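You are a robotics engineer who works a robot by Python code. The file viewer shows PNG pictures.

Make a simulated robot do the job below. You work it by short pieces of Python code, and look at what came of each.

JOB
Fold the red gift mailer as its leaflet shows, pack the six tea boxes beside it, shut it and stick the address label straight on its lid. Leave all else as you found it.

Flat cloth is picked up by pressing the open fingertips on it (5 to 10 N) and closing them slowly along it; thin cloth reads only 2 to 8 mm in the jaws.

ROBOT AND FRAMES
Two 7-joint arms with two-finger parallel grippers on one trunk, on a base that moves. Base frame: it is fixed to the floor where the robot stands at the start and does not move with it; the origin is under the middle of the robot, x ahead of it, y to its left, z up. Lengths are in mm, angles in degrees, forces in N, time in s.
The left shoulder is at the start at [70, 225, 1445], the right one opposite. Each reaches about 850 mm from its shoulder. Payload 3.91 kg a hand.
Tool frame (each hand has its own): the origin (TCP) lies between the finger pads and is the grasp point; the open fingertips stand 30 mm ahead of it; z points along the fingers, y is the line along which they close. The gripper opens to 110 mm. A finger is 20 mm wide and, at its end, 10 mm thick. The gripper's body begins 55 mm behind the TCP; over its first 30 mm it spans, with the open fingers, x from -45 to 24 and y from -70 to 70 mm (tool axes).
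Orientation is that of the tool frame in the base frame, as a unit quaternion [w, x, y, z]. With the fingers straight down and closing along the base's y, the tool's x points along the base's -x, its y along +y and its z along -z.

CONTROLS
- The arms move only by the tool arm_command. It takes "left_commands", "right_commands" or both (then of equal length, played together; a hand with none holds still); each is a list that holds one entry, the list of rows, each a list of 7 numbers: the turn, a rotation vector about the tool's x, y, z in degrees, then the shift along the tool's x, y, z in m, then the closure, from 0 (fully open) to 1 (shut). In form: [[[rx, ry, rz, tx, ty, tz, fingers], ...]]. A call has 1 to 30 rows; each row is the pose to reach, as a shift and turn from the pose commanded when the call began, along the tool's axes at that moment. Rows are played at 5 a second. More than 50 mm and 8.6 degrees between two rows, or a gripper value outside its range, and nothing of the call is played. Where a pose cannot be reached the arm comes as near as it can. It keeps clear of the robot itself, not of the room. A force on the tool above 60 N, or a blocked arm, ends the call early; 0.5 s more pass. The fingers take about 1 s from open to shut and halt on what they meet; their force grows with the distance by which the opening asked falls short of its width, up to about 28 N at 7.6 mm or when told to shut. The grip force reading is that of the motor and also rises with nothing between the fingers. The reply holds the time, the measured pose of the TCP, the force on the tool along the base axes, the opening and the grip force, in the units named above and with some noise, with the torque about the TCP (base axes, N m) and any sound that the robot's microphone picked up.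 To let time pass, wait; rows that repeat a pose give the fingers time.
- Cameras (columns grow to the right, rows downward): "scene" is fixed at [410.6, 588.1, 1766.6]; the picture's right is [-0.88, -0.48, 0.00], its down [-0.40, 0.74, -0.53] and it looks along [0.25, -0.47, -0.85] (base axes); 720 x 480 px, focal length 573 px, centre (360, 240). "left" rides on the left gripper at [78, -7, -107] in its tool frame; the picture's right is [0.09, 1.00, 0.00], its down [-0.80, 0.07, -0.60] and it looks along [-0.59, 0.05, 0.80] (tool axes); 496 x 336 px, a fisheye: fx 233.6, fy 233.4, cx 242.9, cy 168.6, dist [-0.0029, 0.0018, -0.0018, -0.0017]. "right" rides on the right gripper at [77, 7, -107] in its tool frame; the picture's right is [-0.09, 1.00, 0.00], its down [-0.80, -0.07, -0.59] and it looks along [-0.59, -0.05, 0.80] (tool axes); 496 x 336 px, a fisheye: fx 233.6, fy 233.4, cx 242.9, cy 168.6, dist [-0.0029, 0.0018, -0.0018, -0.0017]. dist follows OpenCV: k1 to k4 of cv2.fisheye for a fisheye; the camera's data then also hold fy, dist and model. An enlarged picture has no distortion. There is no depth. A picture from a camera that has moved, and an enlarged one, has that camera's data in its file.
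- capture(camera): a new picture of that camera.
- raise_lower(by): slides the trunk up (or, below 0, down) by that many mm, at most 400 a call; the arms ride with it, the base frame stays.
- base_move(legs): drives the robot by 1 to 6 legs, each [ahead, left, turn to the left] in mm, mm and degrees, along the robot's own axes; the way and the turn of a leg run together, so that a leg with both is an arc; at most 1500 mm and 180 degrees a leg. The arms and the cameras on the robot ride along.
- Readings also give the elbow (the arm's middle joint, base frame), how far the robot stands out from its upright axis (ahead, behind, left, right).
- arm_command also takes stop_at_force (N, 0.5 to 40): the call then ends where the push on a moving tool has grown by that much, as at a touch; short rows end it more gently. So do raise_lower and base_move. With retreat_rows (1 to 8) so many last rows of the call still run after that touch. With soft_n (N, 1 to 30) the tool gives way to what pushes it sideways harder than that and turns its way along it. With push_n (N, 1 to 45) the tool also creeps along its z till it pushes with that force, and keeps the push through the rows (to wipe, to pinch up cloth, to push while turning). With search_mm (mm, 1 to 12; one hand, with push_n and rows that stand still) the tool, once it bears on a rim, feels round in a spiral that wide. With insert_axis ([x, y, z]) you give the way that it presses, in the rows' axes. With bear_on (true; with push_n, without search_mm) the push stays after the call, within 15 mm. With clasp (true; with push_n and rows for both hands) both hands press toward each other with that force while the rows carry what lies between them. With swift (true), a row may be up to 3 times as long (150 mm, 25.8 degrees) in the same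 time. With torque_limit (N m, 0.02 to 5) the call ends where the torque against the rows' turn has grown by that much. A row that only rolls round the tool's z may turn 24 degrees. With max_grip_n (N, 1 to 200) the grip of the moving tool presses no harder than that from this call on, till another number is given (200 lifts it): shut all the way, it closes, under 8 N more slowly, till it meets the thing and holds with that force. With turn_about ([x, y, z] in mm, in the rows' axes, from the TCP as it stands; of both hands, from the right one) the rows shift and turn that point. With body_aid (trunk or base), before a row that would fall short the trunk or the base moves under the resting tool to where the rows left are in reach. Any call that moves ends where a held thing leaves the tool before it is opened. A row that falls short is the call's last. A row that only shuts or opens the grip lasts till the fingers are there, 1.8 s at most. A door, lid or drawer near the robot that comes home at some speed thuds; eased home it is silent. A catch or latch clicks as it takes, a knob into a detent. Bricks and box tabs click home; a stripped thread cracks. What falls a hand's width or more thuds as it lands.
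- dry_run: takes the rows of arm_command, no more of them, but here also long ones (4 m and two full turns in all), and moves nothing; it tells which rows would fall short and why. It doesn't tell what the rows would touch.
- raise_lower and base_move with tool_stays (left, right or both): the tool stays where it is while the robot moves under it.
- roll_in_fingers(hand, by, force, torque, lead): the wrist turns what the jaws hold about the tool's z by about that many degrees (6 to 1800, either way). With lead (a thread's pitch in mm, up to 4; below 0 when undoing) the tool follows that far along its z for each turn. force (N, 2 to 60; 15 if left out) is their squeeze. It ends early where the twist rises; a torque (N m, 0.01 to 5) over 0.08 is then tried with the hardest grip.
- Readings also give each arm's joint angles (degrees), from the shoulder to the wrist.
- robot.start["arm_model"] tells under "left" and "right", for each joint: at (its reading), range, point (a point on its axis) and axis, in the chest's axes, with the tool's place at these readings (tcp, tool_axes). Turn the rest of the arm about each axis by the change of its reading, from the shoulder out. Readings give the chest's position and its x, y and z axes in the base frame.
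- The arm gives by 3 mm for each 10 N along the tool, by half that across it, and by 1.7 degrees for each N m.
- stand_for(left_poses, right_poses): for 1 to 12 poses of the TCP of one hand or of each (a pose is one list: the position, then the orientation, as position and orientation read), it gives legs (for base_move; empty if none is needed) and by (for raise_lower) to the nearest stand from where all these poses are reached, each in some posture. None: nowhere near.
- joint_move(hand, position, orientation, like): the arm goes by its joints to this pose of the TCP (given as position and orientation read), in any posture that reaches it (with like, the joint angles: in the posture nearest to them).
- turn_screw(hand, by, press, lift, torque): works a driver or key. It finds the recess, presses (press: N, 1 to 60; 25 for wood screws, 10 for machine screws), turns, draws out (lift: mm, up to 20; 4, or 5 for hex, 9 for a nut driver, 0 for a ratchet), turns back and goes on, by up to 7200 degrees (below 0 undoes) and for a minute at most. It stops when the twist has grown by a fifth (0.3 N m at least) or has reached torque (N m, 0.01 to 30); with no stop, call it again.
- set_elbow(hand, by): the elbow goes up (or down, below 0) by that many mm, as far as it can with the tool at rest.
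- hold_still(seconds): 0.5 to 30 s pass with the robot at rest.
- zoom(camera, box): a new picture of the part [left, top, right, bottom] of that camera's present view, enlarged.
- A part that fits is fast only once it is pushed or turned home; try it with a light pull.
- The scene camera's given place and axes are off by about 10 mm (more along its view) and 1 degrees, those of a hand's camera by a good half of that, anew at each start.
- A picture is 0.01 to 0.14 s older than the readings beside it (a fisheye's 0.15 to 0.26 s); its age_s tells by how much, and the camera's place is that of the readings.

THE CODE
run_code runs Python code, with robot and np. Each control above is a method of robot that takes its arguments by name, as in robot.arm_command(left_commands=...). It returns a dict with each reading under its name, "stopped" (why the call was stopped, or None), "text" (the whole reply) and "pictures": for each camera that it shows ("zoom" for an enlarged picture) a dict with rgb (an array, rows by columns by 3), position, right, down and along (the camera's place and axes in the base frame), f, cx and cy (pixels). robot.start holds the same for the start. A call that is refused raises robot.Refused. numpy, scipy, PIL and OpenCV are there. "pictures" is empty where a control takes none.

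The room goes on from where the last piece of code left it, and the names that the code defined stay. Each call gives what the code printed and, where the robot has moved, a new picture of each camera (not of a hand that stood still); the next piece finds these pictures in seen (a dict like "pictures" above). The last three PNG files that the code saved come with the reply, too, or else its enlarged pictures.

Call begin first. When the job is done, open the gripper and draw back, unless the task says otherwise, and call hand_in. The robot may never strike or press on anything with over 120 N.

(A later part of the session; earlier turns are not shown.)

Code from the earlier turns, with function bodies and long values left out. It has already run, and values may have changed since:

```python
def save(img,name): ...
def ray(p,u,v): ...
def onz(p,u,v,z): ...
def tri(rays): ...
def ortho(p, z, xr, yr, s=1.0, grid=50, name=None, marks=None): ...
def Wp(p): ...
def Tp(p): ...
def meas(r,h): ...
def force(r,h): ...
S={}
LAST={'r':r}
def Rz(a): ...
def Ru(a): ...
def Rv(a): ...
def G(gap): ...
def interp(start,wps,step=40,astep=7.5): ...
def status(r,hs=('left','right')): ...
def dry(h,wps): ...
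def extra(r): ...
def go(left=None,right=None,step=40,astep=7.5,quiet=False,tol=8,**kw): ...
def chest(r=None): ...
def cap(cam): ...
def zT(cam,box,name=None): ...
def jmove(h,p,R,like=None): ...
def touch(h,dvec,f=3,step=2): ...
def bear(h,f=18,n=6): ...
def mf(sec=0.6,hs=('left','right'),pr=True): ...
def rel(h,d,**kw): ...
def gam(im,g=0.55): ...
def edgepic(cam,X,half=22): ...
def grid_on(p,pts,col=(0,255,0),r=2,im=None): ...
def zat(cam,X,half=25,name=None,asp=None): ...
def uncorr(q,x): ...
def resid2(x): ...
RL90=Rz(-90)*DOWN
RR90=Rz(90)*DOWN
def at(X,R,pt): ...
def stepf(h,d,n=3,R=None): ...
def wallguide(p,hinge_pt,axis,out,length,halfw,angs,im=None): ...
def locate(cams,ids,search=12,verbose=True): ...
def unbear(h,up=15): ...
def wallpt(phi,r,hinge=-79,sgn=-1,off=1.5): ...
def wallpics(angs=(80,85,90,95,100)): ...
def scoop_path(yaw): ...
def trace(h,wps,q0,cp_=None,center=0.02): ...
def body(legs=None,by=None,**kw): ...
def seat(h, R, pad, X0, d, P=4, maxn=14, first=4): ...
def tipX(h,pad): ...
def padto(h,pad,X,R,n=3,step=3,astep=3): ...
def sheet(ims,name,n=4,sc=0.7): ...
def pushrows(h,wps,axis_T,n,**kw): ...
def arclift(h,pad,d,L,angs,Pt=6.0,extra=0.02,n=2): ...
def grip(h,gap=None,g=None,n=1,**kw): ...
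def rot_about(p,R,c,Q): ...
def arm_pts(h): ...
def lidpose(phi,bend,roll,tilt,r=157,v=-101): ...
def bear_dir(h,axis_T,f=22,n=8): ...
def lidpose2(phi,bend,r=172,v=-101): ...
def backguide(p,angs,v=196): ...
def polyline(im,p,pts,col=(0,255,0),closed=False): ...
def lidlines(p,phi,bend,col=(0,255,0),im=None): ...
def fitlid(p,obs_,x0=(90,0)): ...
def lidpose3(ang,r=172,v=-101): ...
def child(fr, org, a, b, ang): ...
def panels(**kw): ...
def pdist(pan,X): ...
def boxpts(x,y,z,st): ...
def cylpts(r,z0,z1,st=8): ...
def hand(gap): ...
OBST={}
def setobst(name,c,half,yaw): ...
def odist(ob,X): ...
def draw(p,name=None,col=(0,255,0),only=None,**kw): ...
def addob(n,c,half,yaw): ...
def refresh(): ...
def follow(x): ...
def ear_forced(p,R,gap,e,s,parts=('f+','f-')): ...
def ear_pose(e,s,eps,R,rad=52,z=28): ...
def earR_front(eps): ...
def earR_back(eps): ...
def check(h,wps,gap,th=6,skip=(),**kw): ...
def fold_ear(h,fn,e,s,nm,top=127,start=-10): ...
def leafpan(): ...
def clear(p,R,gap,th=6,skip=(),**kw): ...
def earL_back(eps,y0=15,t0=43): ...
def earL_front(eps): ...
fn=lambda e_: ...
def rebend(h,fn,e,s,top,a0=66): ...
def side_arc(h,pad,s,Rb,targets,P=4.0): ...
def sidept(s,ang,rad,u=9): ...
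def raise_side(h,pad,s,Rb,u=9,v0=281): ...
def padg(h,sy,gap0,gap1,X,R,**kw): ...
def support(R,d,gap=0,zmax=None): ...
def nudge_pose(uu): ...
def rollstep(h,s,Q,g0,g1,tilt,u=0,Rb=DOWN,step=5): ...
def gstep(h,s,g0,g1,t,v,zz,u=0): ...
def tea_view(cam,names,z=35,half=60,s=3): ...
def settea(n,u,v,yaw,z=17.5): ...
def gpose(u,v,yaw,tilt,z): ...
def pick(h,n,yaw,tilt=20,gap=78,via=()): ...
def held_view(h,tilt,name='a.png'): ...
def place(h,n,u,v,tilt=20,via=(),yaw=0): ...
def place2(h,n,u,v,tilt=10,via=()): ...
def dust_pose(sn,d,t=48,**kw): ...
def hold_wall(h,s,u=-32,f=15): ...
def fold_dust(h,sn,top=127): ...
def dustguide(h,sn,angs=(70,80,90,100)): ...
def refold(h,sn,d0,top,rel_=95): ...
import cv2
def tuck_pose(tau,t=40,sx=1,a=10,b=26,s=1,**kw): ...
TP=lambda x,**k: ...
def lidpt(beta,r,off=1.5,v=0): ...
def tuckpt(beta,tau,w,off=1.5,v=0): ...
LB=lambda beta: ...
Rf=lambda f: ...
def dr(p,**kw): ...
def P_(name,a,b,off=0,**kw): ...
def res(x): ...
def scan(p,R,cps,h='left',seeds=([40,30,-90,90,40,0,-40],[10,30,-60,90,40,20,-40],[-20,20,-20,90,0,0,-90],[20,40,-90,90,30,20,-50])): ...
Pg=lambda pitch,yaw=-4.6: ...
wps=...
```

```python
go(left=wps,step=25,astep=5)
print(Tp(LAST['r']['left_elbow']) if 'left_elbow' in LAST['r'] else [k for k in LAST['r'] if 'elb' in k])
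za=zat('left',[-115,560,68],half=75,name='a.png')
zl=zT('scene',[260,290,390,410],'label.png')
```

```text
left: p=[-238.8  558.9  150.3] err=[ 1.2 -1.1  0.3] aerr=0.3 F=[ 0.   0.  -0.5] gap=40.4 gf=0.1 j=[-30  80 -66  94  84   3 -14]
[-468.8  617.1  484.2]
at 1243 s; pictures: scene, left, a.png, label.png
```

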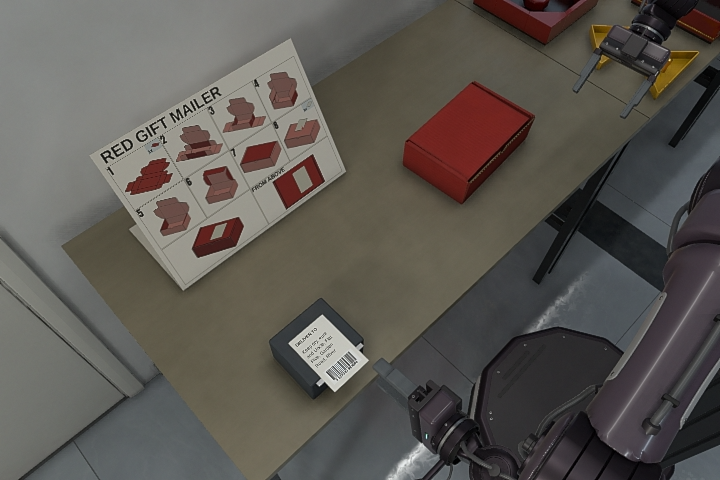

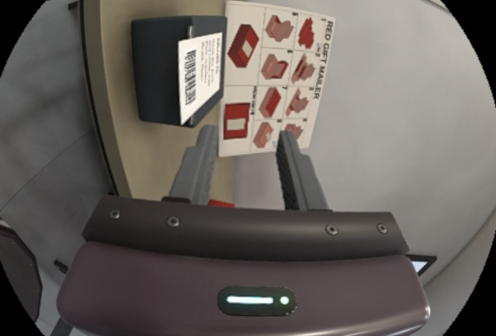

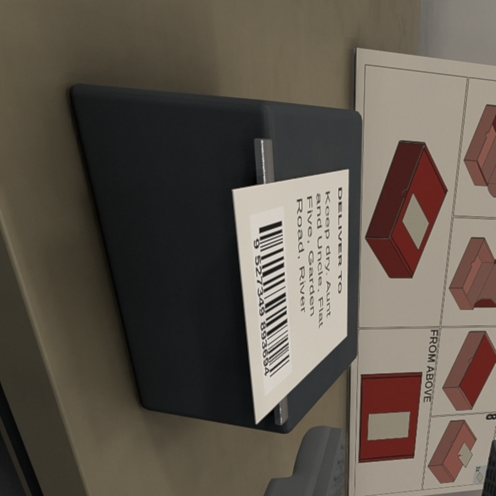

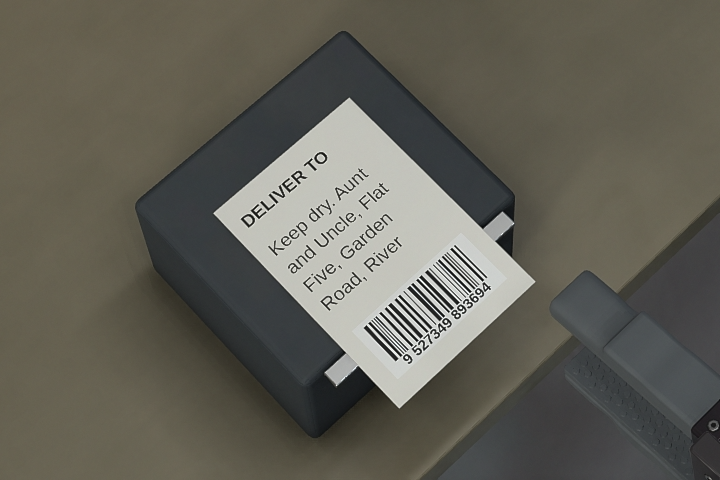

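```python
pairs=[((349,98),(347,338)),((214,212),(348,169)),((399,408),(232,189)),((535,282),(256,423)),((334,386),(262,139)),((514,223),(281,425))]
for a,b in pairs:
    try: print(tri([(zl,*a),(za,*b)]))
    except Exception as e: print('E',e); break
zb=zT('left',[215,90,260,150]); save(np.ascontiguousarray(np.rot90(zb['rgb'])),'b.png')
```

```text
E too many values to unpack (expected 2)
at 1243 s; pictures: b.png
```

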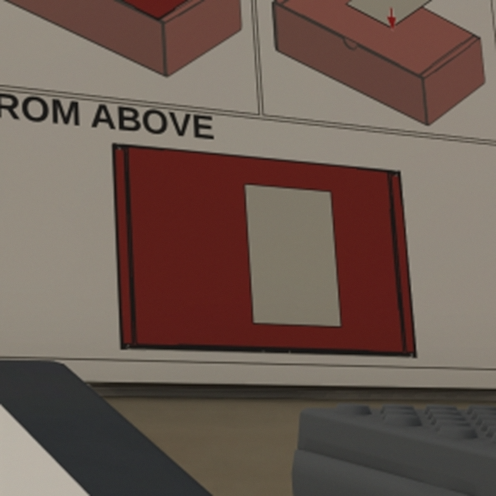

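```python
LP=[]
for a,b in pairs:
    X,e=tri([ray(zl,*a),ray(za,*b)]); LP.append(X); print(X.round(1),np.round(e,1))
LP=np.array(LP); print([round(np.linalg.norm(LP[i]-LP[(i+1)%4]),1) for i in range(4)])
H=cv2.getPerspectiveTransform(np.float32([[113,144],[400,171],[416,357],[122,349]]),np.float32([[80.5,125.5],[80.5,-125.5],[-80.5,-125.5],[-80.5,125.5]]))
c=cv2.perspectiveTransform(np.float32([[[245,184],[331,191],[341,326],[253,323]]]),H)[0]; print(c.round(1),c.mean(0))
```

```text
[-59.6 524.7  76.6] [2.5 2.5]
[-54.1 601.   76.4] [3.9 3.9]
[-166.9  609.6   75.2] [3.5 3.5]
[-171.8  533.1   74.6] [2.7 2.7]
[-141.7  620.1   74.9] [3.3 3.3]
[-148.4  519.2   74. ] [2.5 2.5]
[np.float64(76.4), np.float64(113.2), np.float64(76.7), np.float64(112.5)]
[[ 57.2  17.7]
 [ 57.4 -58.7]
 [-56.6 -58.5]
 [-56.8  18.3]] [  0.3 -20.3]
at 1243 s; pictures: none, as the robot has not moved
```

```python
r=robot.set_elbow(hand='left',by=-140); LAST['r']=r; print(extra(r)); status(r,['left']); print(Tp(r['left_elbow']))
wps=[(np.array([-245,578,110.]),Pg(5)),(np.array([-240,577,76.]),Pg(0))]
print(dry('left',wps))
go(left=wps+[wps[-1]]*3,step=15,astep=4)
zc_=zat('left',[-115,565,75],half=75,name='a.png')
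zl2=zT('scene',[280,300,440,440],'label.png')
```

```text
['left hand out of reach, approached as far as the arm can: row 1']
 left: p=[-239.2  558.9  150.2] err=[ 0.8 -1.1  0.2] aerr=0.2 F=[ 0.2 -0.3 -0.1] gap=40.4 gf=0.0 j=[-30  80 -67  94  84   3 -14]
[-468.8  617.1  484.2]
every row is in reach
 left: p=[-238.6  575.3   76. ] err=[ 1.4 -1.7  0. ] aerr=0.3 F=[ 0.2  0.8 -0.1] gap=40.4 gf=0.0 j=[-30  49 -44  60  80  28  -5]
at 1246 s; pictures: scene, left, a.png, label.png
```

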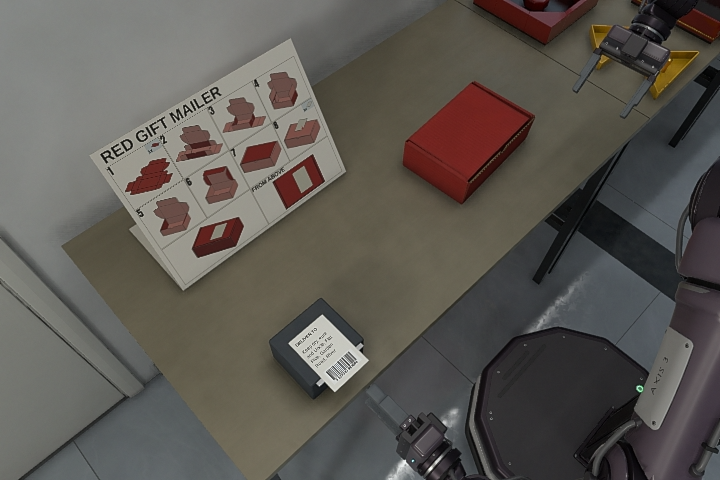

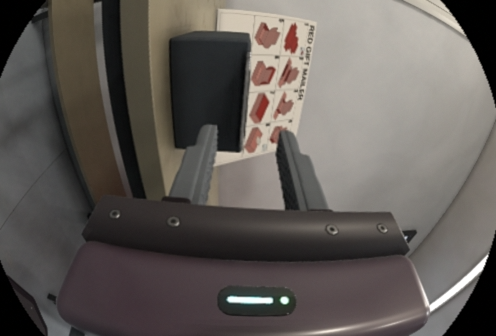

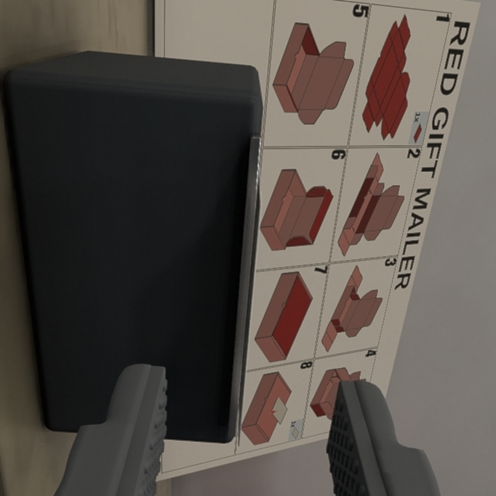

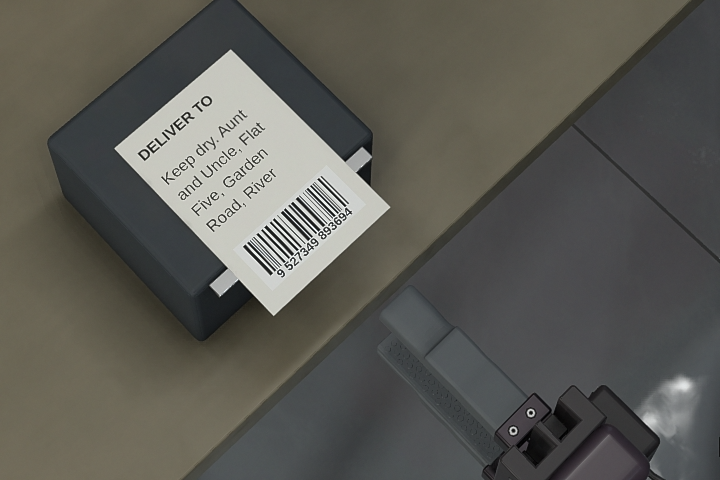

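```python
print(zc_['position'])
zd=zat('left',[-168,590,70],half=30,name='a.png')
for zz in (68,70,72):
    C=np.array([onz(za,*b,zz) for a,b in pairs]); print('left',zz,C[:,:2].round(1).tolist(),[round(float(np.linalg.norm(C[i]-C[(i+1)%4])),1) for i in range(4)])
    C=np.array([onz(zl,*a,zz) for a,b in pairs]); print('scen',zz,C[:,:2].round(1).tolist(),[round(float(np.linalg.norm(C[i]-C[(i+1)%4])),1) for i in range(4)])
im=zl2['rgb'].copy(); P,R=meas(LAST['r'],'left')
for y in (30.2,-20.2):
    polyline(im,zl2,[P+R.apply(q) for q in ([10,y,0],[10,y,30],[-10,y,30],[-10,y,0])],(0,255,0),False)
save(im,'b.png')
print(tri([ray(za,262,139),ray(zc_,261,137)]))
```

```text
[-341.7  666.5   68.5]
left 68 [[-32.6, 515.9], [-28.9, 601.1], [-154.0, 610.6], [-158.7, 527.7], [-127.8, 621.6], [-135.2, 513.6]] [85.3, 125.5, 83.1, 126.7]
scen 68 [[-57.3, 519.7], [-51.1, 595.1], [-165.4, 604.5], [-171.5, 528.7], [-139.9, 615.3], [-148.0, 515.1]] [75.7, 114.7, 76.1, 114.6]
left 70 [[-39.0, 518.6], [-35.3, 602.0], [-157.9, 611.4], [-162.5, 530.1], [-132.2, 622.1], [-139.4, 516.3]] [83.5, 122.9, 81.4, 124.1]
scen 70 [[-58.0, 520.3], [-51.8, 595.6], [-165.9, 605.0], [-171.9, 529.3], [-140.4, 615.7], [-148.5, 515.7]] [75.6, 114.5, 75.9, 114.3]
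left 72 [[-45.3, 521.3], [-41.7, 603.0], [-161.7, 612.1], [-166.2, 532.6], [-136.6, 622.7], [-143.7, 519.1]] [81.8, 120.4, 79.7, 121.4]
scen 72 [[-58.7, 520.9], [-52.5, 596.0], [-166.4, 605.4], [-172.4, 529.9], [-140.9, 616.1], [-149.0, 516.4]] [75.4, 114.2, 75.7, 114.1]
(array([-143.3,  622.5,   74.7]), [np.float64(0.9992085561660677), np.float64(0.9992085561660888)])
at 1246 s; pictures: a.png, b.png
```

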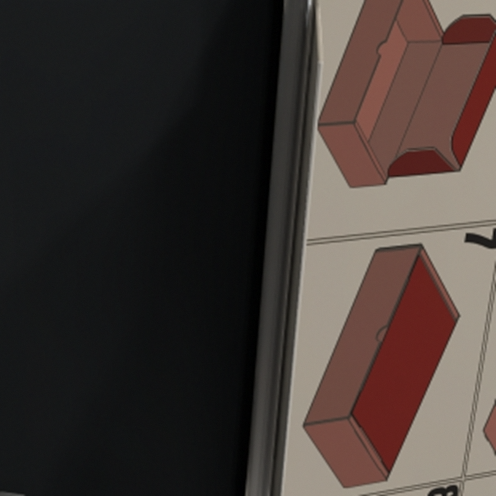

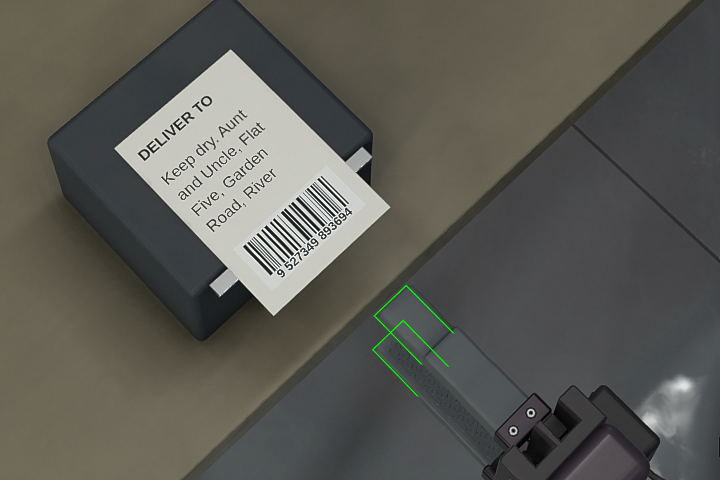

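```python
Rg=Pg(0,-4.3)
pg=np.array([-183.5,574.,75.])
wps=[(pg+Rg.apply([0,0,-35]),Rg,G(26)),(pg,Rg)]
print(dry('left',wps))
go(left=[wps[0]]*3,step=10,quiet=True)
go(left=[wps[1]],step=4,stop_at_force=3)
go(left=[(pg,Rg)]*3)
zd=zat('left',[-160,575,75],half=40,name='a.png')
zl2=zT('scene',[280,300,400,420],'label.png')
```

```text
every row is in reach
 left: p=[-181.3  572.4   74.5] err=[ 2.2 -1.6 -0.5] aerr=0.3 F=[-0.1  0.2  0.6] gap=25.8 gf=0.0 j=[-27  48 -36  62  68  31 -12]
 left: p=[-181.6  572.4   74.5] err=[ 1.9 -1.6 -0.5] aerr=0.3 F=[-0.6  0.1 -0.1] gap=25.8 gf=0.0 j=[-27  48 -36  62  68  31 -12]
at 1250 s; pictures: scene, left, a.png, label.png
```

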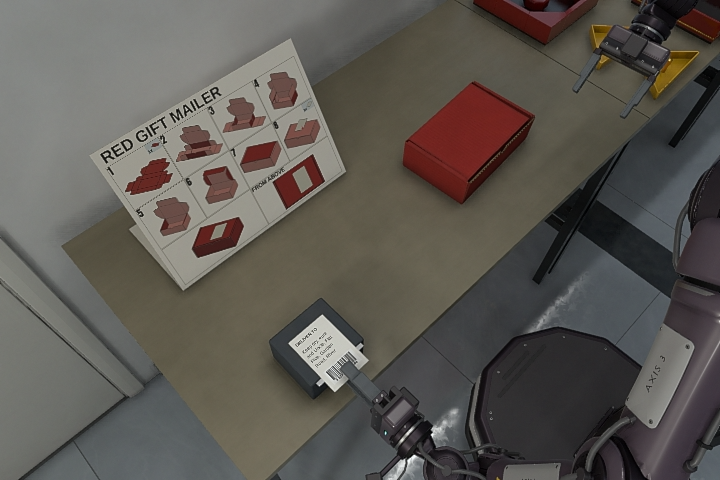

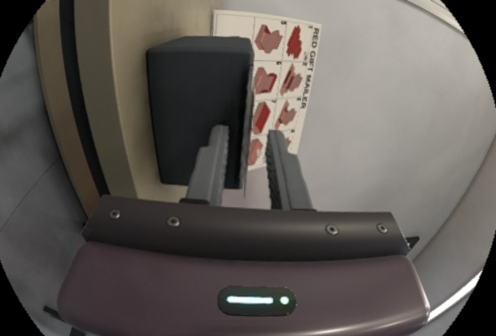

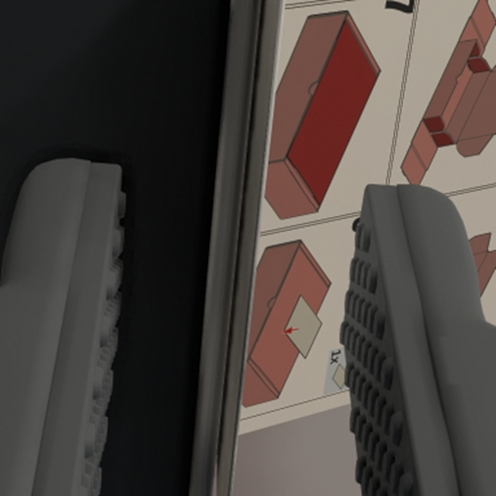

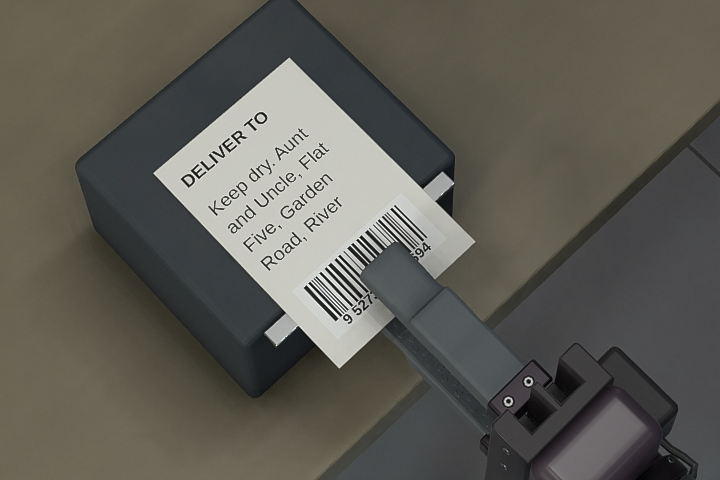

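```python
go(left=[(pg+[0,0,0.7],Rg)],quiet=True)
f0=mf(hs=('left',))['left']
go(left=[(None,None,1.0)]*6,max_grip_n=20)
print(np.round(mf(hs=('left',))['left']-f0,2))
for d in ([-1,0,2],[-1,0,2],[-1,0,3]):
    f=stepf('left',d,n=4); print(d,np.round(f-f0,2),LAST['r']['left_finger_gap'],extra(LAST['r']))
    if np.linalg.norm(f-f0)>6: break
zd=zat('left',[-120,575,78],half=70,name='a.png')
zl2=zT('scene',[280,300,400,420],'label.png')
```

```text
left p [-182.   571.9   75.6] cmd [-183.5  574.    75.7] meanF [0.21, -0.36, 0.18]
 left: p=[-182.2  571.9   76.1] err=[ 1.3 -2.1  0.4] aerr=0.2 F=[0.6 0.4 1. ] gap=0.0 gf=8.1 j=[-27  49 -36  63  68  30 -12]
   left p [-182.2  571.9   76.1] cmd [-183.5  574.    75.7] meanF [0.62, -0.36, 1.78]
[0.4 0.  1.6]
[-1, 0, 2] [-0.1  0.4 -0.2] 0.0 []
[-1, 0, 2] [-0.3  0.3 -0.1] 0.0 []
[-1, 0, 3] [-0.4  0.4 -0.3] 0.0 []
at 1258 s; pictures: scene, left, a.png, label.png
```

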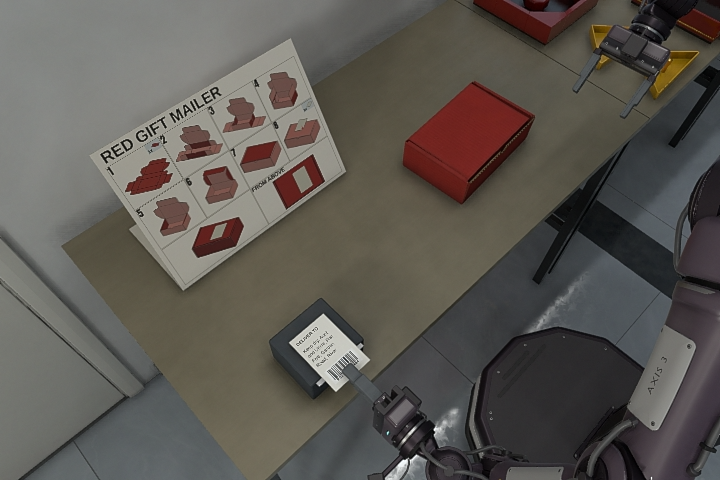

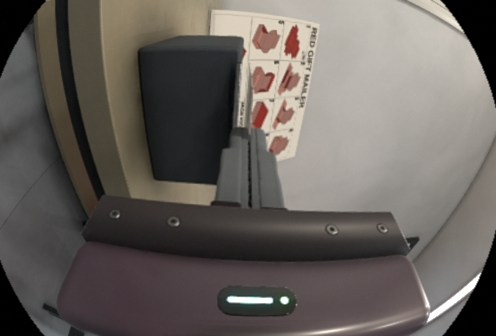

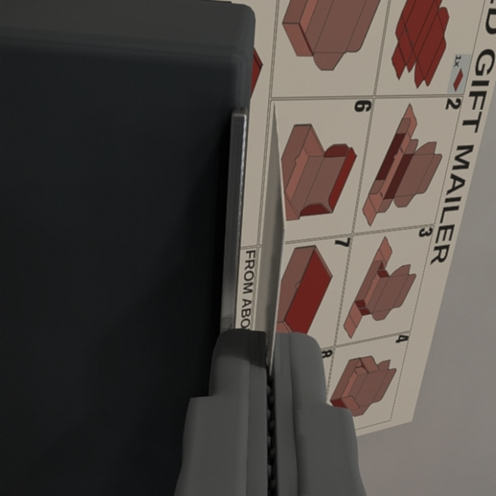

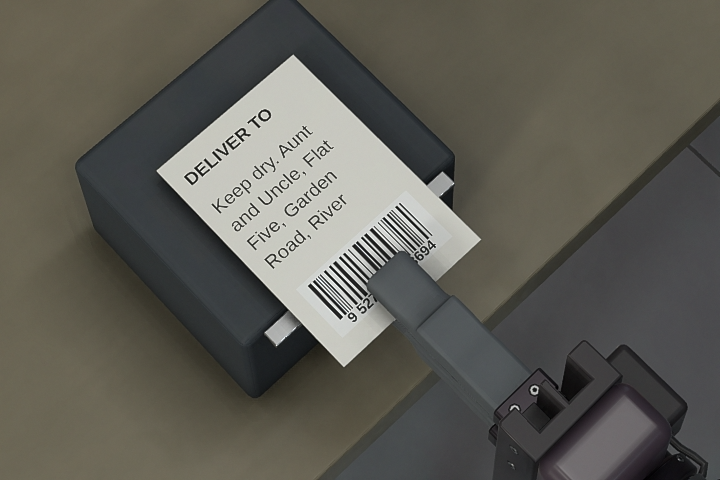

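```python
go(left=[(np.array([-195,572,135.]),Rg)],step=10,quiet=True)
wps=[(np.array([-170,330,150.]),Pg(4,-4))]
print(dry('left',wps))
go(left=wps,step=18)
cp,cM=chest(); print(cp)
print('place'); scan([-68,-20,92],Pg(8,0),[(u,v,z) for u in (-470,-520) for v in (-40,-120) for z in (550,480)])
for nm,Rp in (('roll20',Ru(20)*RR90),('roll20 fw20',Rv(-20)*Ru(20)*RR90),('roll30',Ru(30)*RR90)):
    print(nm); scan(at([55,-20,76],Rp,[10,0,30]),Rp,[(u,v,z) for u in (-470,-520) for v in (-40,-120) for z in (550,480)],h='right',seeds=([42,45,-62,93,-68,-11,28],[60,30,-80,70,-60,0,40]))
```

```text
every row is in reach
 left: p=[-169.1  326.5  150.9] err=[ 0.9 -3.5  0.9] aerr=0.1 F=[-0.1  0.1  0.2] gap=0.0 gf=8.3 j=[-29  47 -47 109  62   9 -58]
[-542.9  103.2  549.3]
place
  chest (-470, -40, 550) (array([-14,   8, -56,  84,  61,   8, -76]), 'marg', 23, 'elb', array([-447.,  209.,  257.]), 'wr', array([-328.,  -23.,  139.]))
  chest (-470, -40, 480) (array([-27,   3, -44, 103,  46,  10, -94]), 'marg', 26, 'elb', array([-510.,  191.,  206.]), 'wr', array([-328.,  -19.,  142.]))
  chest (-470, -120, 550) (array([-30,   7, -30,  96,  36,  17, -84]), 'marg', 30, 'elb', array([-521.,  135.,  284.]), 'wr', array([-324.,  -22.,  150.]))
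  chest (-470, -120, 480) (array([-34,  12, -33, 111,  39,   8, -89]), 'marg', 32, 'elb', array([-533.,  159.,  225.]), 'wr', array([-328.,  -20.,  140.]))
  chest (-520, -40, 550) (array([ -7,   8, -55,  80,  59,   3, -73]), 'marg', 25, 'elb', array([-458.,  204.,  252.]), 'wr', array([-330.,  -21.,  133.]))
  chest (-520, -40, 480) (array([-20,   2, -41,  99,  44,   5, -93]), 'marg', 25, 'elb', array([-524.,  182.,  192.]), 'wr', array([-329.,  -20.,  136.]))
  chest (-520, -120, 550) (array([-23,   6, -28,  92,  34,  13, -83]), 'marg', 29, 'elb', array([-537.,  126.,  268.]), 'wr', array([-326.,  -22.,  146.]))
  chest (-520, -120, 480) (array([-26,  10, -31, 107,  36,   4, -88]), 'marg', 33, 'elb', array([-550.,  146.,  206.]), 'wr', array([-330.,  -20.,  134.]))
roll20
  chest (-470, -40, 550) (array([ 67,   6, -89,  55, -62,  -3,  39]), 'marg', 22, 'elb', array([-145., -301.,  431.]), 'wr', array([  57., -114.,  356.]))
  chest (-470, -40, 480) (array([ 76,  10, -91,  65, -66,   1,  49]), 'marg', 18, 'elb', array([-133., -322.,  405.]), 'wr', array([  53., -110.,  357.]))
  chest (-470, -120, 550) (array([ 67, -10, -89,  38, -61,  -2,  39]), 'marg', 13, 'elb', array([-147., -298.,  435.]), 'wr', array([  57., -114.,  356.]))
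  chest (-470, -120, 480) (array([ 74,  -5, -89,  51, -66,   0,  49]), 'marg', 18, 'elb', array([-131., -324.,  401.]), 'wr', array([  55., -112.,  357.]))
  chest (-520, -40, 550) (array([ 71,  -7, -95,  28, -61,  10,  31]), 'marg', 16, 'elb', array([-188., -233.,  450.]), 'wr', array([  48., -100.,  359.]))
  chest (-520, -40, 480) (array([ 78,   0, -93,  44, -66,   9,  40]), 'marg', 18, 'elb', array([-176., -272.,  414.]), 'wr', array([  48., -103.,  359.]))
  chest (-520, -120, 550) none
  chest (-520, -120, 480) (array([  83,  -17, -115,   31,  -55,   28,   55]), 'marg', 6, 'elb', array([-185., -264.,  436.]), 'wr', array([ 26., -90., 355.]))
roll20 fw20
  chest (-470, -40, 550) (array([ 57,  18, -84,  79, -46, -28,  32]), 'marg', 38, 'elb', array([-181., -362.,  392.]), 'wr', array([ -17., -136.,  329.]))
  chest (-470, -40, 480) (array([ 65,  20, -83,  87, -55, -27,  43]), 'marg', 29, 'elb', array([-164., -373.,  359.]), 'wr', array([ -14., -132.,  333.]))
  chest (-470, -120, 550) (array([ 57,   4, -85,  67, -45, -30,  34]), 'marg', 27, 'elb', array([-167., -371.,  389.]), 'wr', array([ -14., -137.,  328.]))
  chest (-470, -120, 480) (array([ 65,   6, -84,  76, -55, -29,  46]), 'marg', 29, 'elb', array([-147., -382.,  356.]), 'wr', array([ -10., -132.,  332.]))
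  chest (-520, -40, 550) (array([ 60,  12, -84,  65, -46, -21,  28]), 'marg', 35, 'elb', array([-215., -333.,  403.]), 'wr', array([ -25., -132.,  332.]))
  chest (-520, -40, 480) (array([ 67,  15, -83,  74, -54, -21,  38]), 'marg', 30, 'elb', array([-202., -349.,  368.]), 'wr', array([ -21., -130.,  334.]))
  chest (-520, -120, 550) (array([ 60,  -2, -85,  52, -45, -23,  29]), 'marg', 21, 'elb', array([-207., -340.,  404.]), 'wr', array([ -23., -133.,  331.]))
  chest (-520, -120, 480) (array([ 68,   1, -84,  62, -54, -23,  39]), 'marg', 24, 'elb', array([-191., -357.,  368.]), 'wr', array([ -19., -131.,  333.]))
roll30
  chest (-470, -40, 550) (array([ 63,  12, -85,  58, -57,   3,  35]), 'marg', 27, 'elb', array([-158., -333.,  416.]), 'wr', array([  53., -156.,  338.]))
  chest (-470, -40, 480) (array([ 70,  16, -85,  69, -61,   4,  44]), 'marg', 23, 'elb', array([-148., -355.,  382.]), 'wr', array([  51., -155.,  338.]))
  chest (-470, -120, 550) (array([ 63,  -2, -86,  46, -56,   1,  36]), 'marg', 21, 'elb', array([-150., -341.,  416.]), 'wr', array([  54., -157.,  337.]))
  chest (-470, -120, 480) (array([ 70,   3, -85,  58, -60,   2,  46]), 'marg', 24, 'elb', array([-137., -367.,  380.]), 'wr', array([  53., -157.,  337.]))
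  chest (-520, -40, 550) (array([ 68,   0, -90,  35, -57,  14,  28]), 'marg', 23, 'elb', array([-192., -272.,  435.]), 'wr', array([  46., -144.,  343.]))
  chest (-520, -40, 480) (array([ 74,   7, -87,  50, -62,  12,  37]), 'marg', 22, 'elb', array([-183., -309.,  396.]), 'wr', array([  46., -148.,  341.]))
  chest (-520, -120, 550) (array([  72,  -15, -117,   26,  -41,   32,   52]), 'marg', 8, 'elb', array([-194., -276.,  455.]), 'wr', array([  24., -132.,  339.]))
  chest (-520, -120, 480) (array([ 75,  -8, -91,  35, -60,  14,  39]), 'marg', 15, 'elb', array([-182., -310.,  402.]), 'wr', array([  44., -146.,  342.]))
at 1263 s; pictures: scene, left
```

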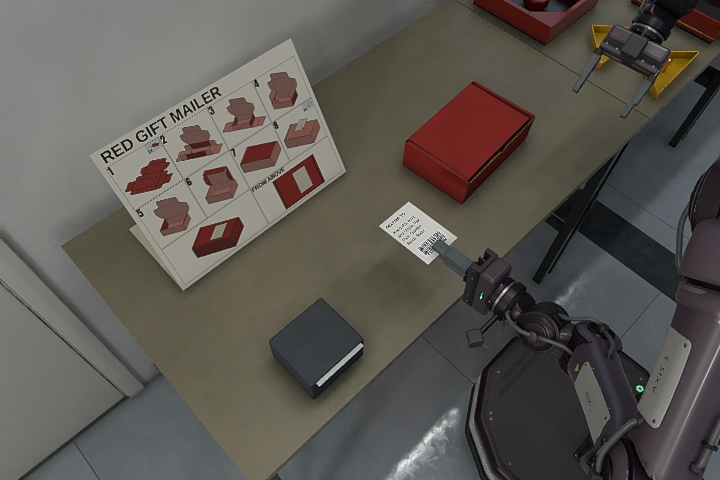

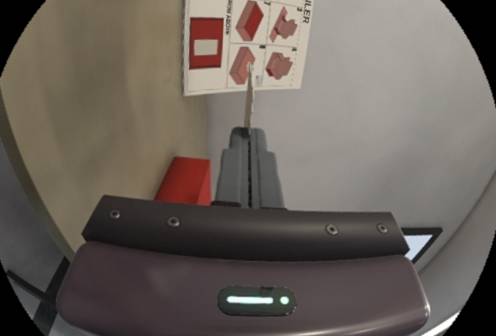

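```python
body(legs=[[83,-147,0]])
Rp8=Pg(8,0)
wps=[(np.array([-68,-20,130.]),Rp8)]
check('left',wps,0); print(dry('left',wps))
go(left=wps+wps*3,step=15)
z=zT('scene',[390,60,560,220],'a.png')
```

```text
[] None [125.7, -206.5, -17.4] [-469.2  -49.4  549.8]
 left: p=[-95.1 174.5 150.4] err=[0. 0. 0.] aerr=0.0 F=[-0.   0.1  0.3] gap=0.0 gf=8.7 j=[-29  47 -47 109  62   9 -58]
 right: p=[-121.4 -266.2  229.5] err=[0. 0. 0.] aerr=0.0 F=[ 0.5 -0.6 -0.2] gap=88.3 gf=0.1 j=[ 38  79 -59 115 -51  27  30]
check left {}
every row is in reach
 left: p=[-68.3 -20.4 128.6] err=[-0.3 -0.4 -1.4] aerr=0.2 F=[-0.9  0.1  0.7] gap=0.0 gf=7.7 j=[-16  12 -56  95  61   5 -81]
at 1269 s; pictures: scene, right, left, a.png
```

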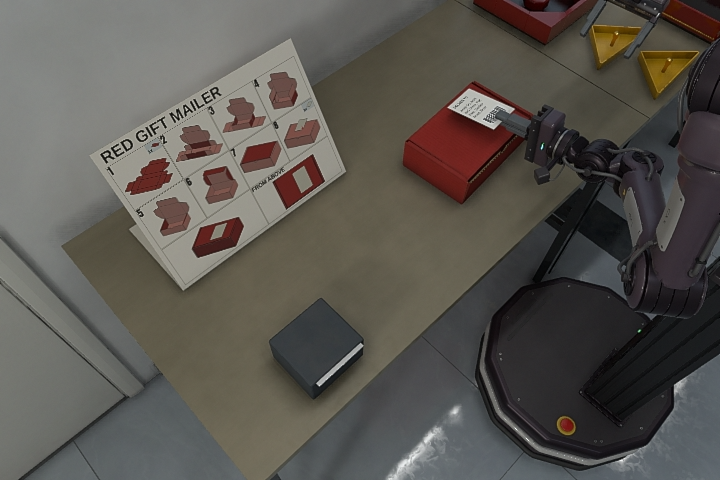

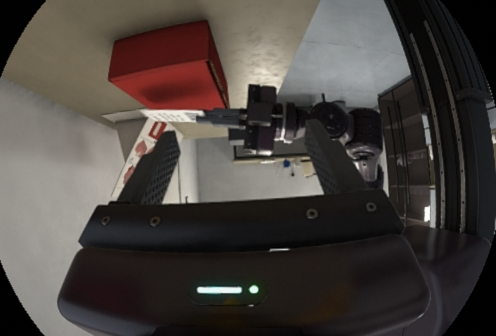

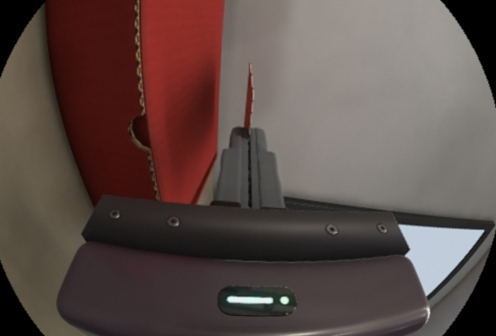

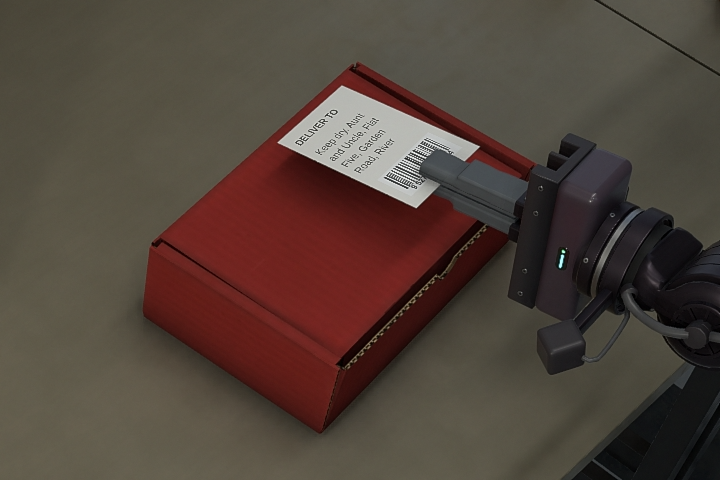

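```python
def onplane(p,u,v,P,n):
    o,d=ray(p,u,v); return o+d*((P-o)@n)/(d@n)
def label_quad(p,thr=110):
    g=p['rgb'].astype(float); m=((g[...,1]>thr)&(g[...,2]>thr*0.9)).astype(np.uint8)
    m=cv2.morphologyEx(m,cv2.MORPH_OPEN,np.ones((3,3),np.uint8))
    cs,_=cv2.findContours(m,cv2.RETR_EXTERNAL,cv2.CHAIN_APPROX_NONE); return max(cs,key=cv2.contourArea)[:,0,:].astype(float)
zs=zT('scene',[435,75,530,140],'a.png')
P,R=meas(LAST['r'],'left'); n=R.apply([0,1,0])
c=label_quad(zs); Q=np.array([onplane(zs,u,v,P,n) for u,v in c]); Ql=R.inv().apply(Q-P)
rect=cv2.minAreaRect(np.float32(Ql[:,[2,0]])); print('in tool (z,x)',rect)
for nm,sel,ax in (('left edge',(Ql[:,0]>Ql[:,0].max()-4)&(Ql[:,2]>22)&(Ql[:,2]<115),0),('right edge',(Ql[:,0]<Ql[:,0].min()+4)&(Ql[:,2]>22)&(Ql[:,2]<115),0)):
    k=np.polyfit(Q[sel,0],Q[sel,1],1); print(nm,np.degrees(np.arctan(k[0])).round(2),k[1].round(1))
sel=(Ql[:,2]>Ql[:,2].max()-3)&(abs(Ql[:,0]-rect[0][1])<32); k=np.polyfit(Q[sel,1],Q[sel,0],1); print('far edge',-np.degrees(np.arctan(k[0])).round(2),np.polyval(k,-20), Q[sel,2].mean())
zb=zT('scene',[395,70,545,210]); o=ortho(zb,75,(-110,110),(-150,150),s=3,grid=50,name='b.png')
```

```text
in tool (z,x) ((71.18577575683594, -1.2006988525390625), (76.41226196289062, 114.47689056396484), 89.70264434814453)
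left edge -0.45 16.2
right edge -0.51 -59.8
far edge -0.2 58.53383533032711 110.46939080640836
at 1269 s; pictures: a.png, b.png
```

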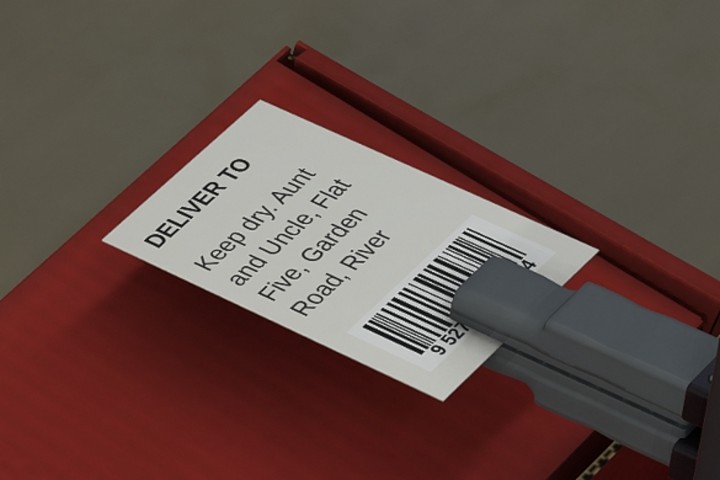

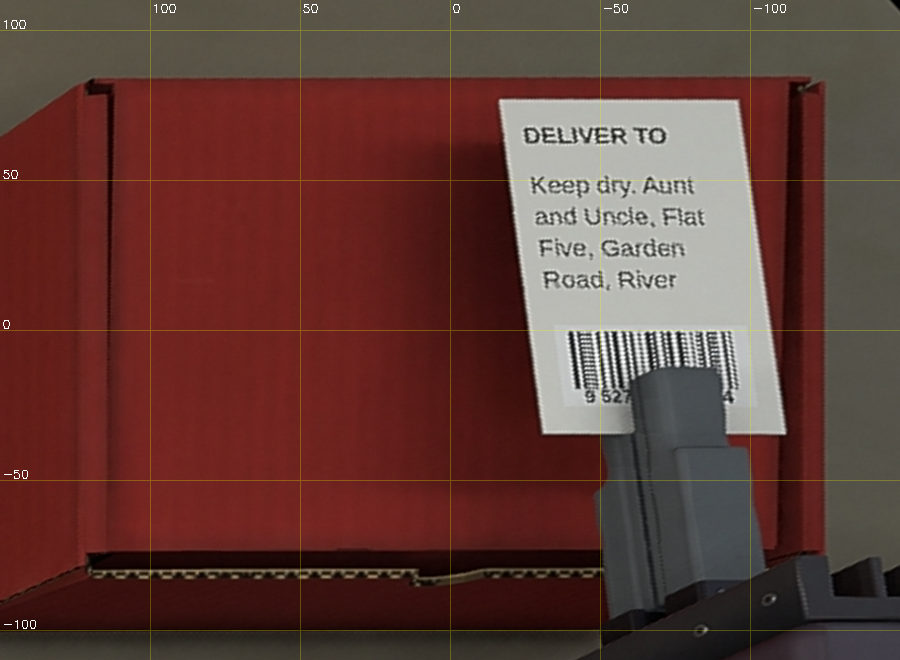

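```python
Rp8=Pg(8,0.6)
pl_=np.array([-67.5,-19.2,101.])
Rp=Ru(20)*RR90; TIPR=np.array([10,0,30.])
pr_=at([55,-20,125],Rp,TIPR)
wr=[(np.array([-20,-170,220.]),Ru(35)*RR90,1.0),(pr_+[0,-20,40],Rp),(pr_,Rp)]
check('right',wr,0); print(dry('right',wr))
go(right=wr,step=20,astep=5,max_grip_n=200)
go(left=[(pl_,Rp8)]*4,step=5)
P,R=meas(LAST['r'],'left'); print('far edge',P+R.apply([-1.2,0,128.4]),'far corners',P+R.apply([37,0,128.4]),P+R.apply([-39.4,0,128.4]))
za=zat('left',[40,-5,80],half=45,name='a.png')
zb=zat('right',[0,-20,80],half=80,name='b.png')
```

```text
check right {}
every row is in reach
 right: p=[ 53.4 -20.7 157.6] err=[-1.6  0.2  1. ] aerr=0.5 F=[-0.1  0.2  0. ] gap=0.0 gf=21.3 j=[ 66   8 -78  61 -71 -11  41]
 left: p=[-67.5 -19.4 101.4] err=[ 0.  -0.2  0.4] aerr=0.3 F=[-0.9  0.1  0.3] gap=0.0 gf=8.6 j=[-16  10 -55  88  61   8 -77]
far edge [ 59.7 -19.7  83.3] far corners [59.4 18.5 83.1] [ 60.  -57.8  83.5]
at 1277 s; pictures: scene, right, left, a.png, b.png
```

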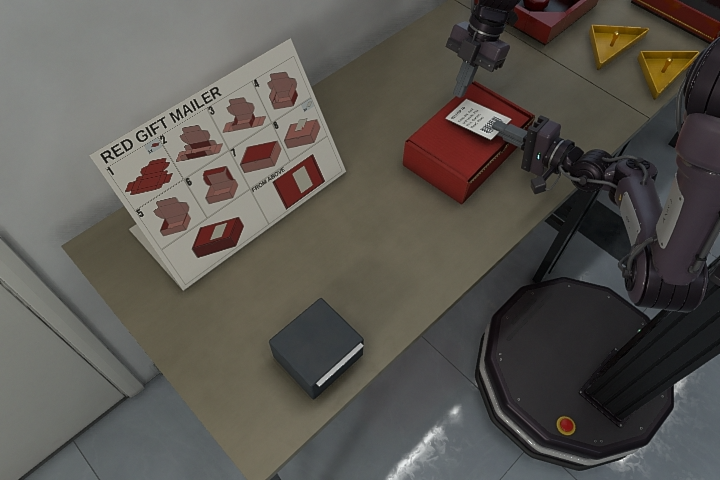

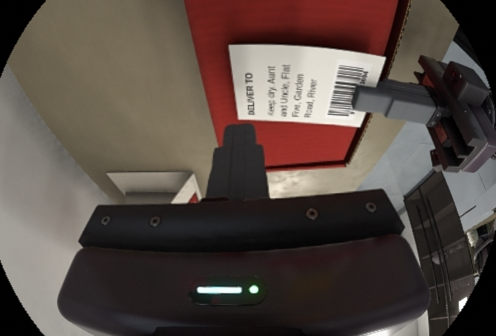

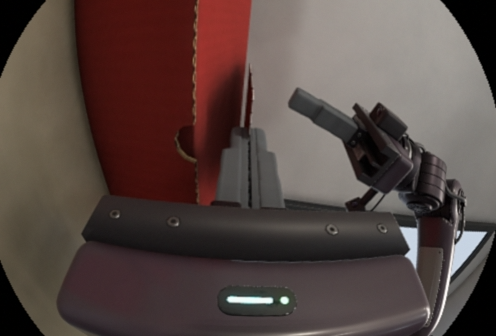

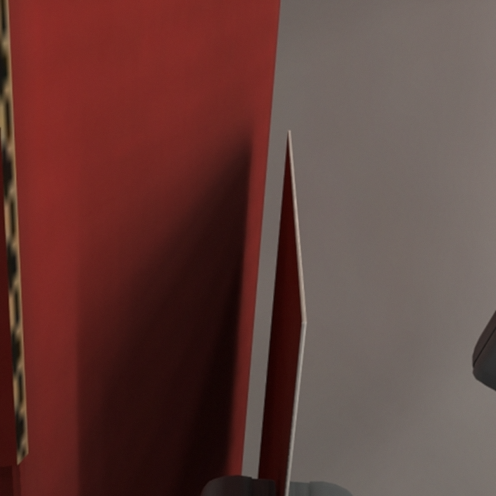

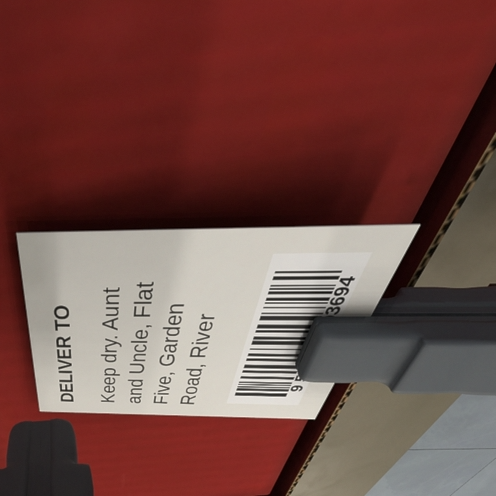

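```python
def red_edge(p,z,line):
    pass
P,R=meas(LAST['r'],'left'); n=R.apply([0,1,0])
C=np.array([onplane(zb,u,v,P,n) for u,v in [(17,233),(39,411),(316,418),(420,224)]]); print(C.round(1))
ang=lambda a,b: round(float(np.degrees(np.arctan2(b[1]-a[1],b[0]-a[0]))),2)
print('label long edges',ang(C[3],C[0]),ang(C[2],C[1]),'far',ang(C[0],C[1])-90)
pr=cap('right'); ortho(pr,75,(-110,110),(-150,150),s=3,grid=50,name='b.png')
f0=mf()['left']
for dz in (3,2,1.5,1):
    f=stepf('left',[0,0,-dz],n=4); P,R=meas(LAST['r'],'left'); print(np.round(f-f0,2),P+R.apply([-1.2,0,128.4]),extra(LAST['r']))
za=zat('left',[40,-5,80],half=45,name='a.png')
zs=zT('scene',[435,85,530,150],'c.png')
```

```text
[[ 59.5 -57.4  83.5]
 [ 59.6  17.8  83.1]
 [-52.1  16.6  99. ]
 [-50.7 -58.2  99.2]]
label long edges 0.46 0.63 far -0.10999999999999943
   left p [-67.  -19.3 101.9] cmd [-67.5 -19.2 101. ] meanF [0.08, 0.05, -0.14]
   right p [ 53.3 -20.8 157.7] cmd [ 55.  -20.9 156.6] meanF [-0.0, -0.22, 0.15]
[-0.2 -0.3  0.1] [ 60.2 -18.5  80. ] []
[-0.3 -0.3  0.4] [ 59.6 -19.5  79.6] []
[-0.1  0.1 -0.2] [ 59.6 -18.6  75.8] []
[-0.2 -0.1  0.2] [ 58.3 -18.2  76. ] []
at 1282 s; pictures: scene, left, b.png, a.png, c.png
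```

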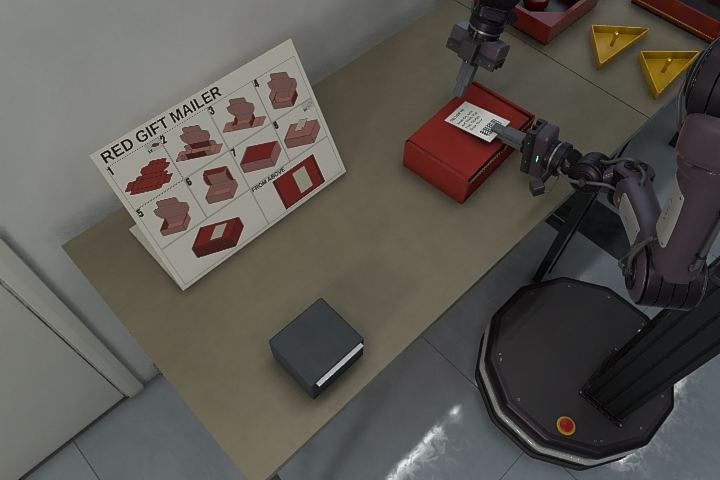

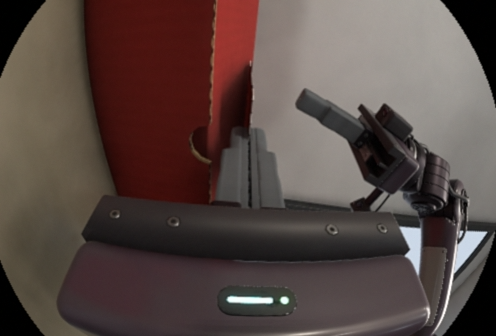

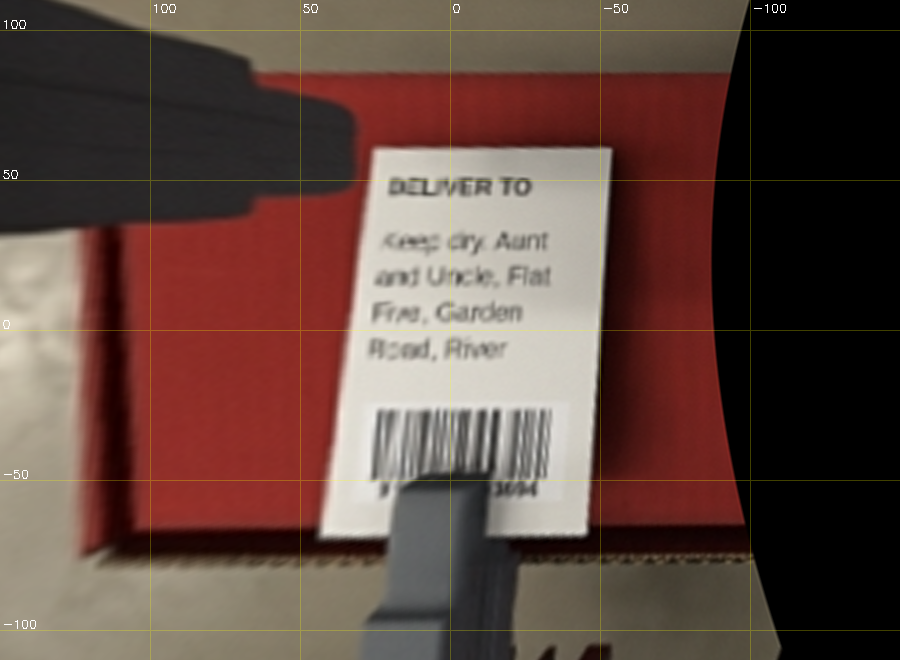

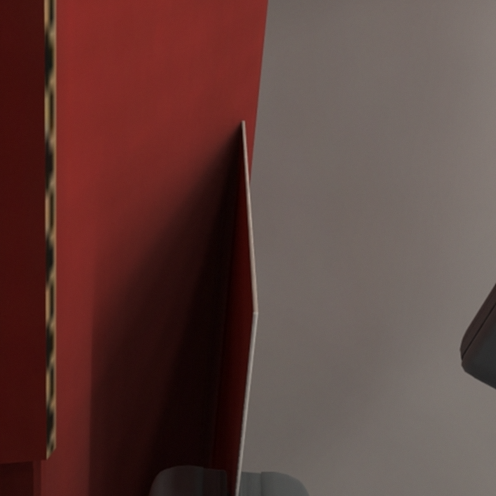

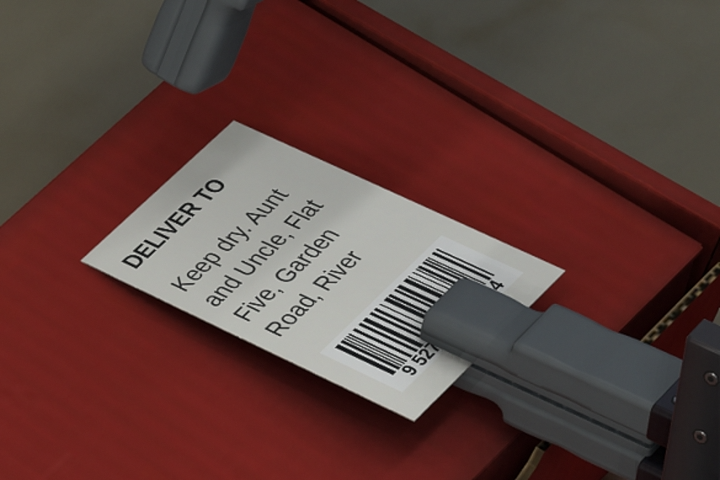

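```python
f=stepf('left',[0.5,0,-1],n=4); P,R=meas(LAST['r'],'left'); print(np.round(f-f0,2),P+R.apply([-1.2,0,128.4]))
go(right=[(at([56,-21,83],Rp,TIPR),Rp)],step=6,quiet=True)
F0=mf(); print(tipX('right',TIPR))
for i in range(10):
    f=stepf('right',[0,0,-1.2],n=4); r=LAST['r']
    print(np.round(f-F0['right'],2),tipX('right',TIPR),np.round(force(r,'left')-F0['left'],1),extra(r))
    if (f-F0['right'])[2]>2.2: break
za=zat('left',[40,-5,80],half=45,name='a.png')
zs=zT('scene',[435,85,530,150],'c.png')
```

```text
[-0.5  0.1  0.8] [ 60.3 -19.2  74.5]
   left p [-66.8 -18.7  92.4] cmd [-67.  -19.2  92.5] meanF [-0.01, -0.13, 0.55]
   right p [ 55.9 -20.9 115.1] cmd [ 56.  -21.9 114.6] meanF [-0.03, 0.2, -0.06]
[ 56.  -20.2  83.5]
[ 0.2 -0.2 -0.1] [ 55.6 -19.2  82.7] [-0.7  0.4  0.4] []
[-0.2 -0.4  0.2] [ 55.7 -19.7  82.5] [0.2 0.3 0.6] []
[ 0.1 -0.4  0.2] [ 54.7 -19.7  82. ] [ 0.4 -0.7  0.1] []
[-0.1  0.1  0.1] [ 55.5 -21.5  79.6] [ 0.6 -0.1  0.1] []
[-0.2 -0.2  0.1] [ 55.8 -19.8  77.6] [-0.   0.3  0.8] []
[ 0.5 -0.5  0.5] [ 56.2 -20.7  77. ] [-0.7  0.4 -0.8] []
[-0.2 -0.3  2.3] [ 56.2 -20.7  76.7] [ 0.4  0.  -0.2] []
at 1293 s; pictures: scene, right, a.png, c.png
```

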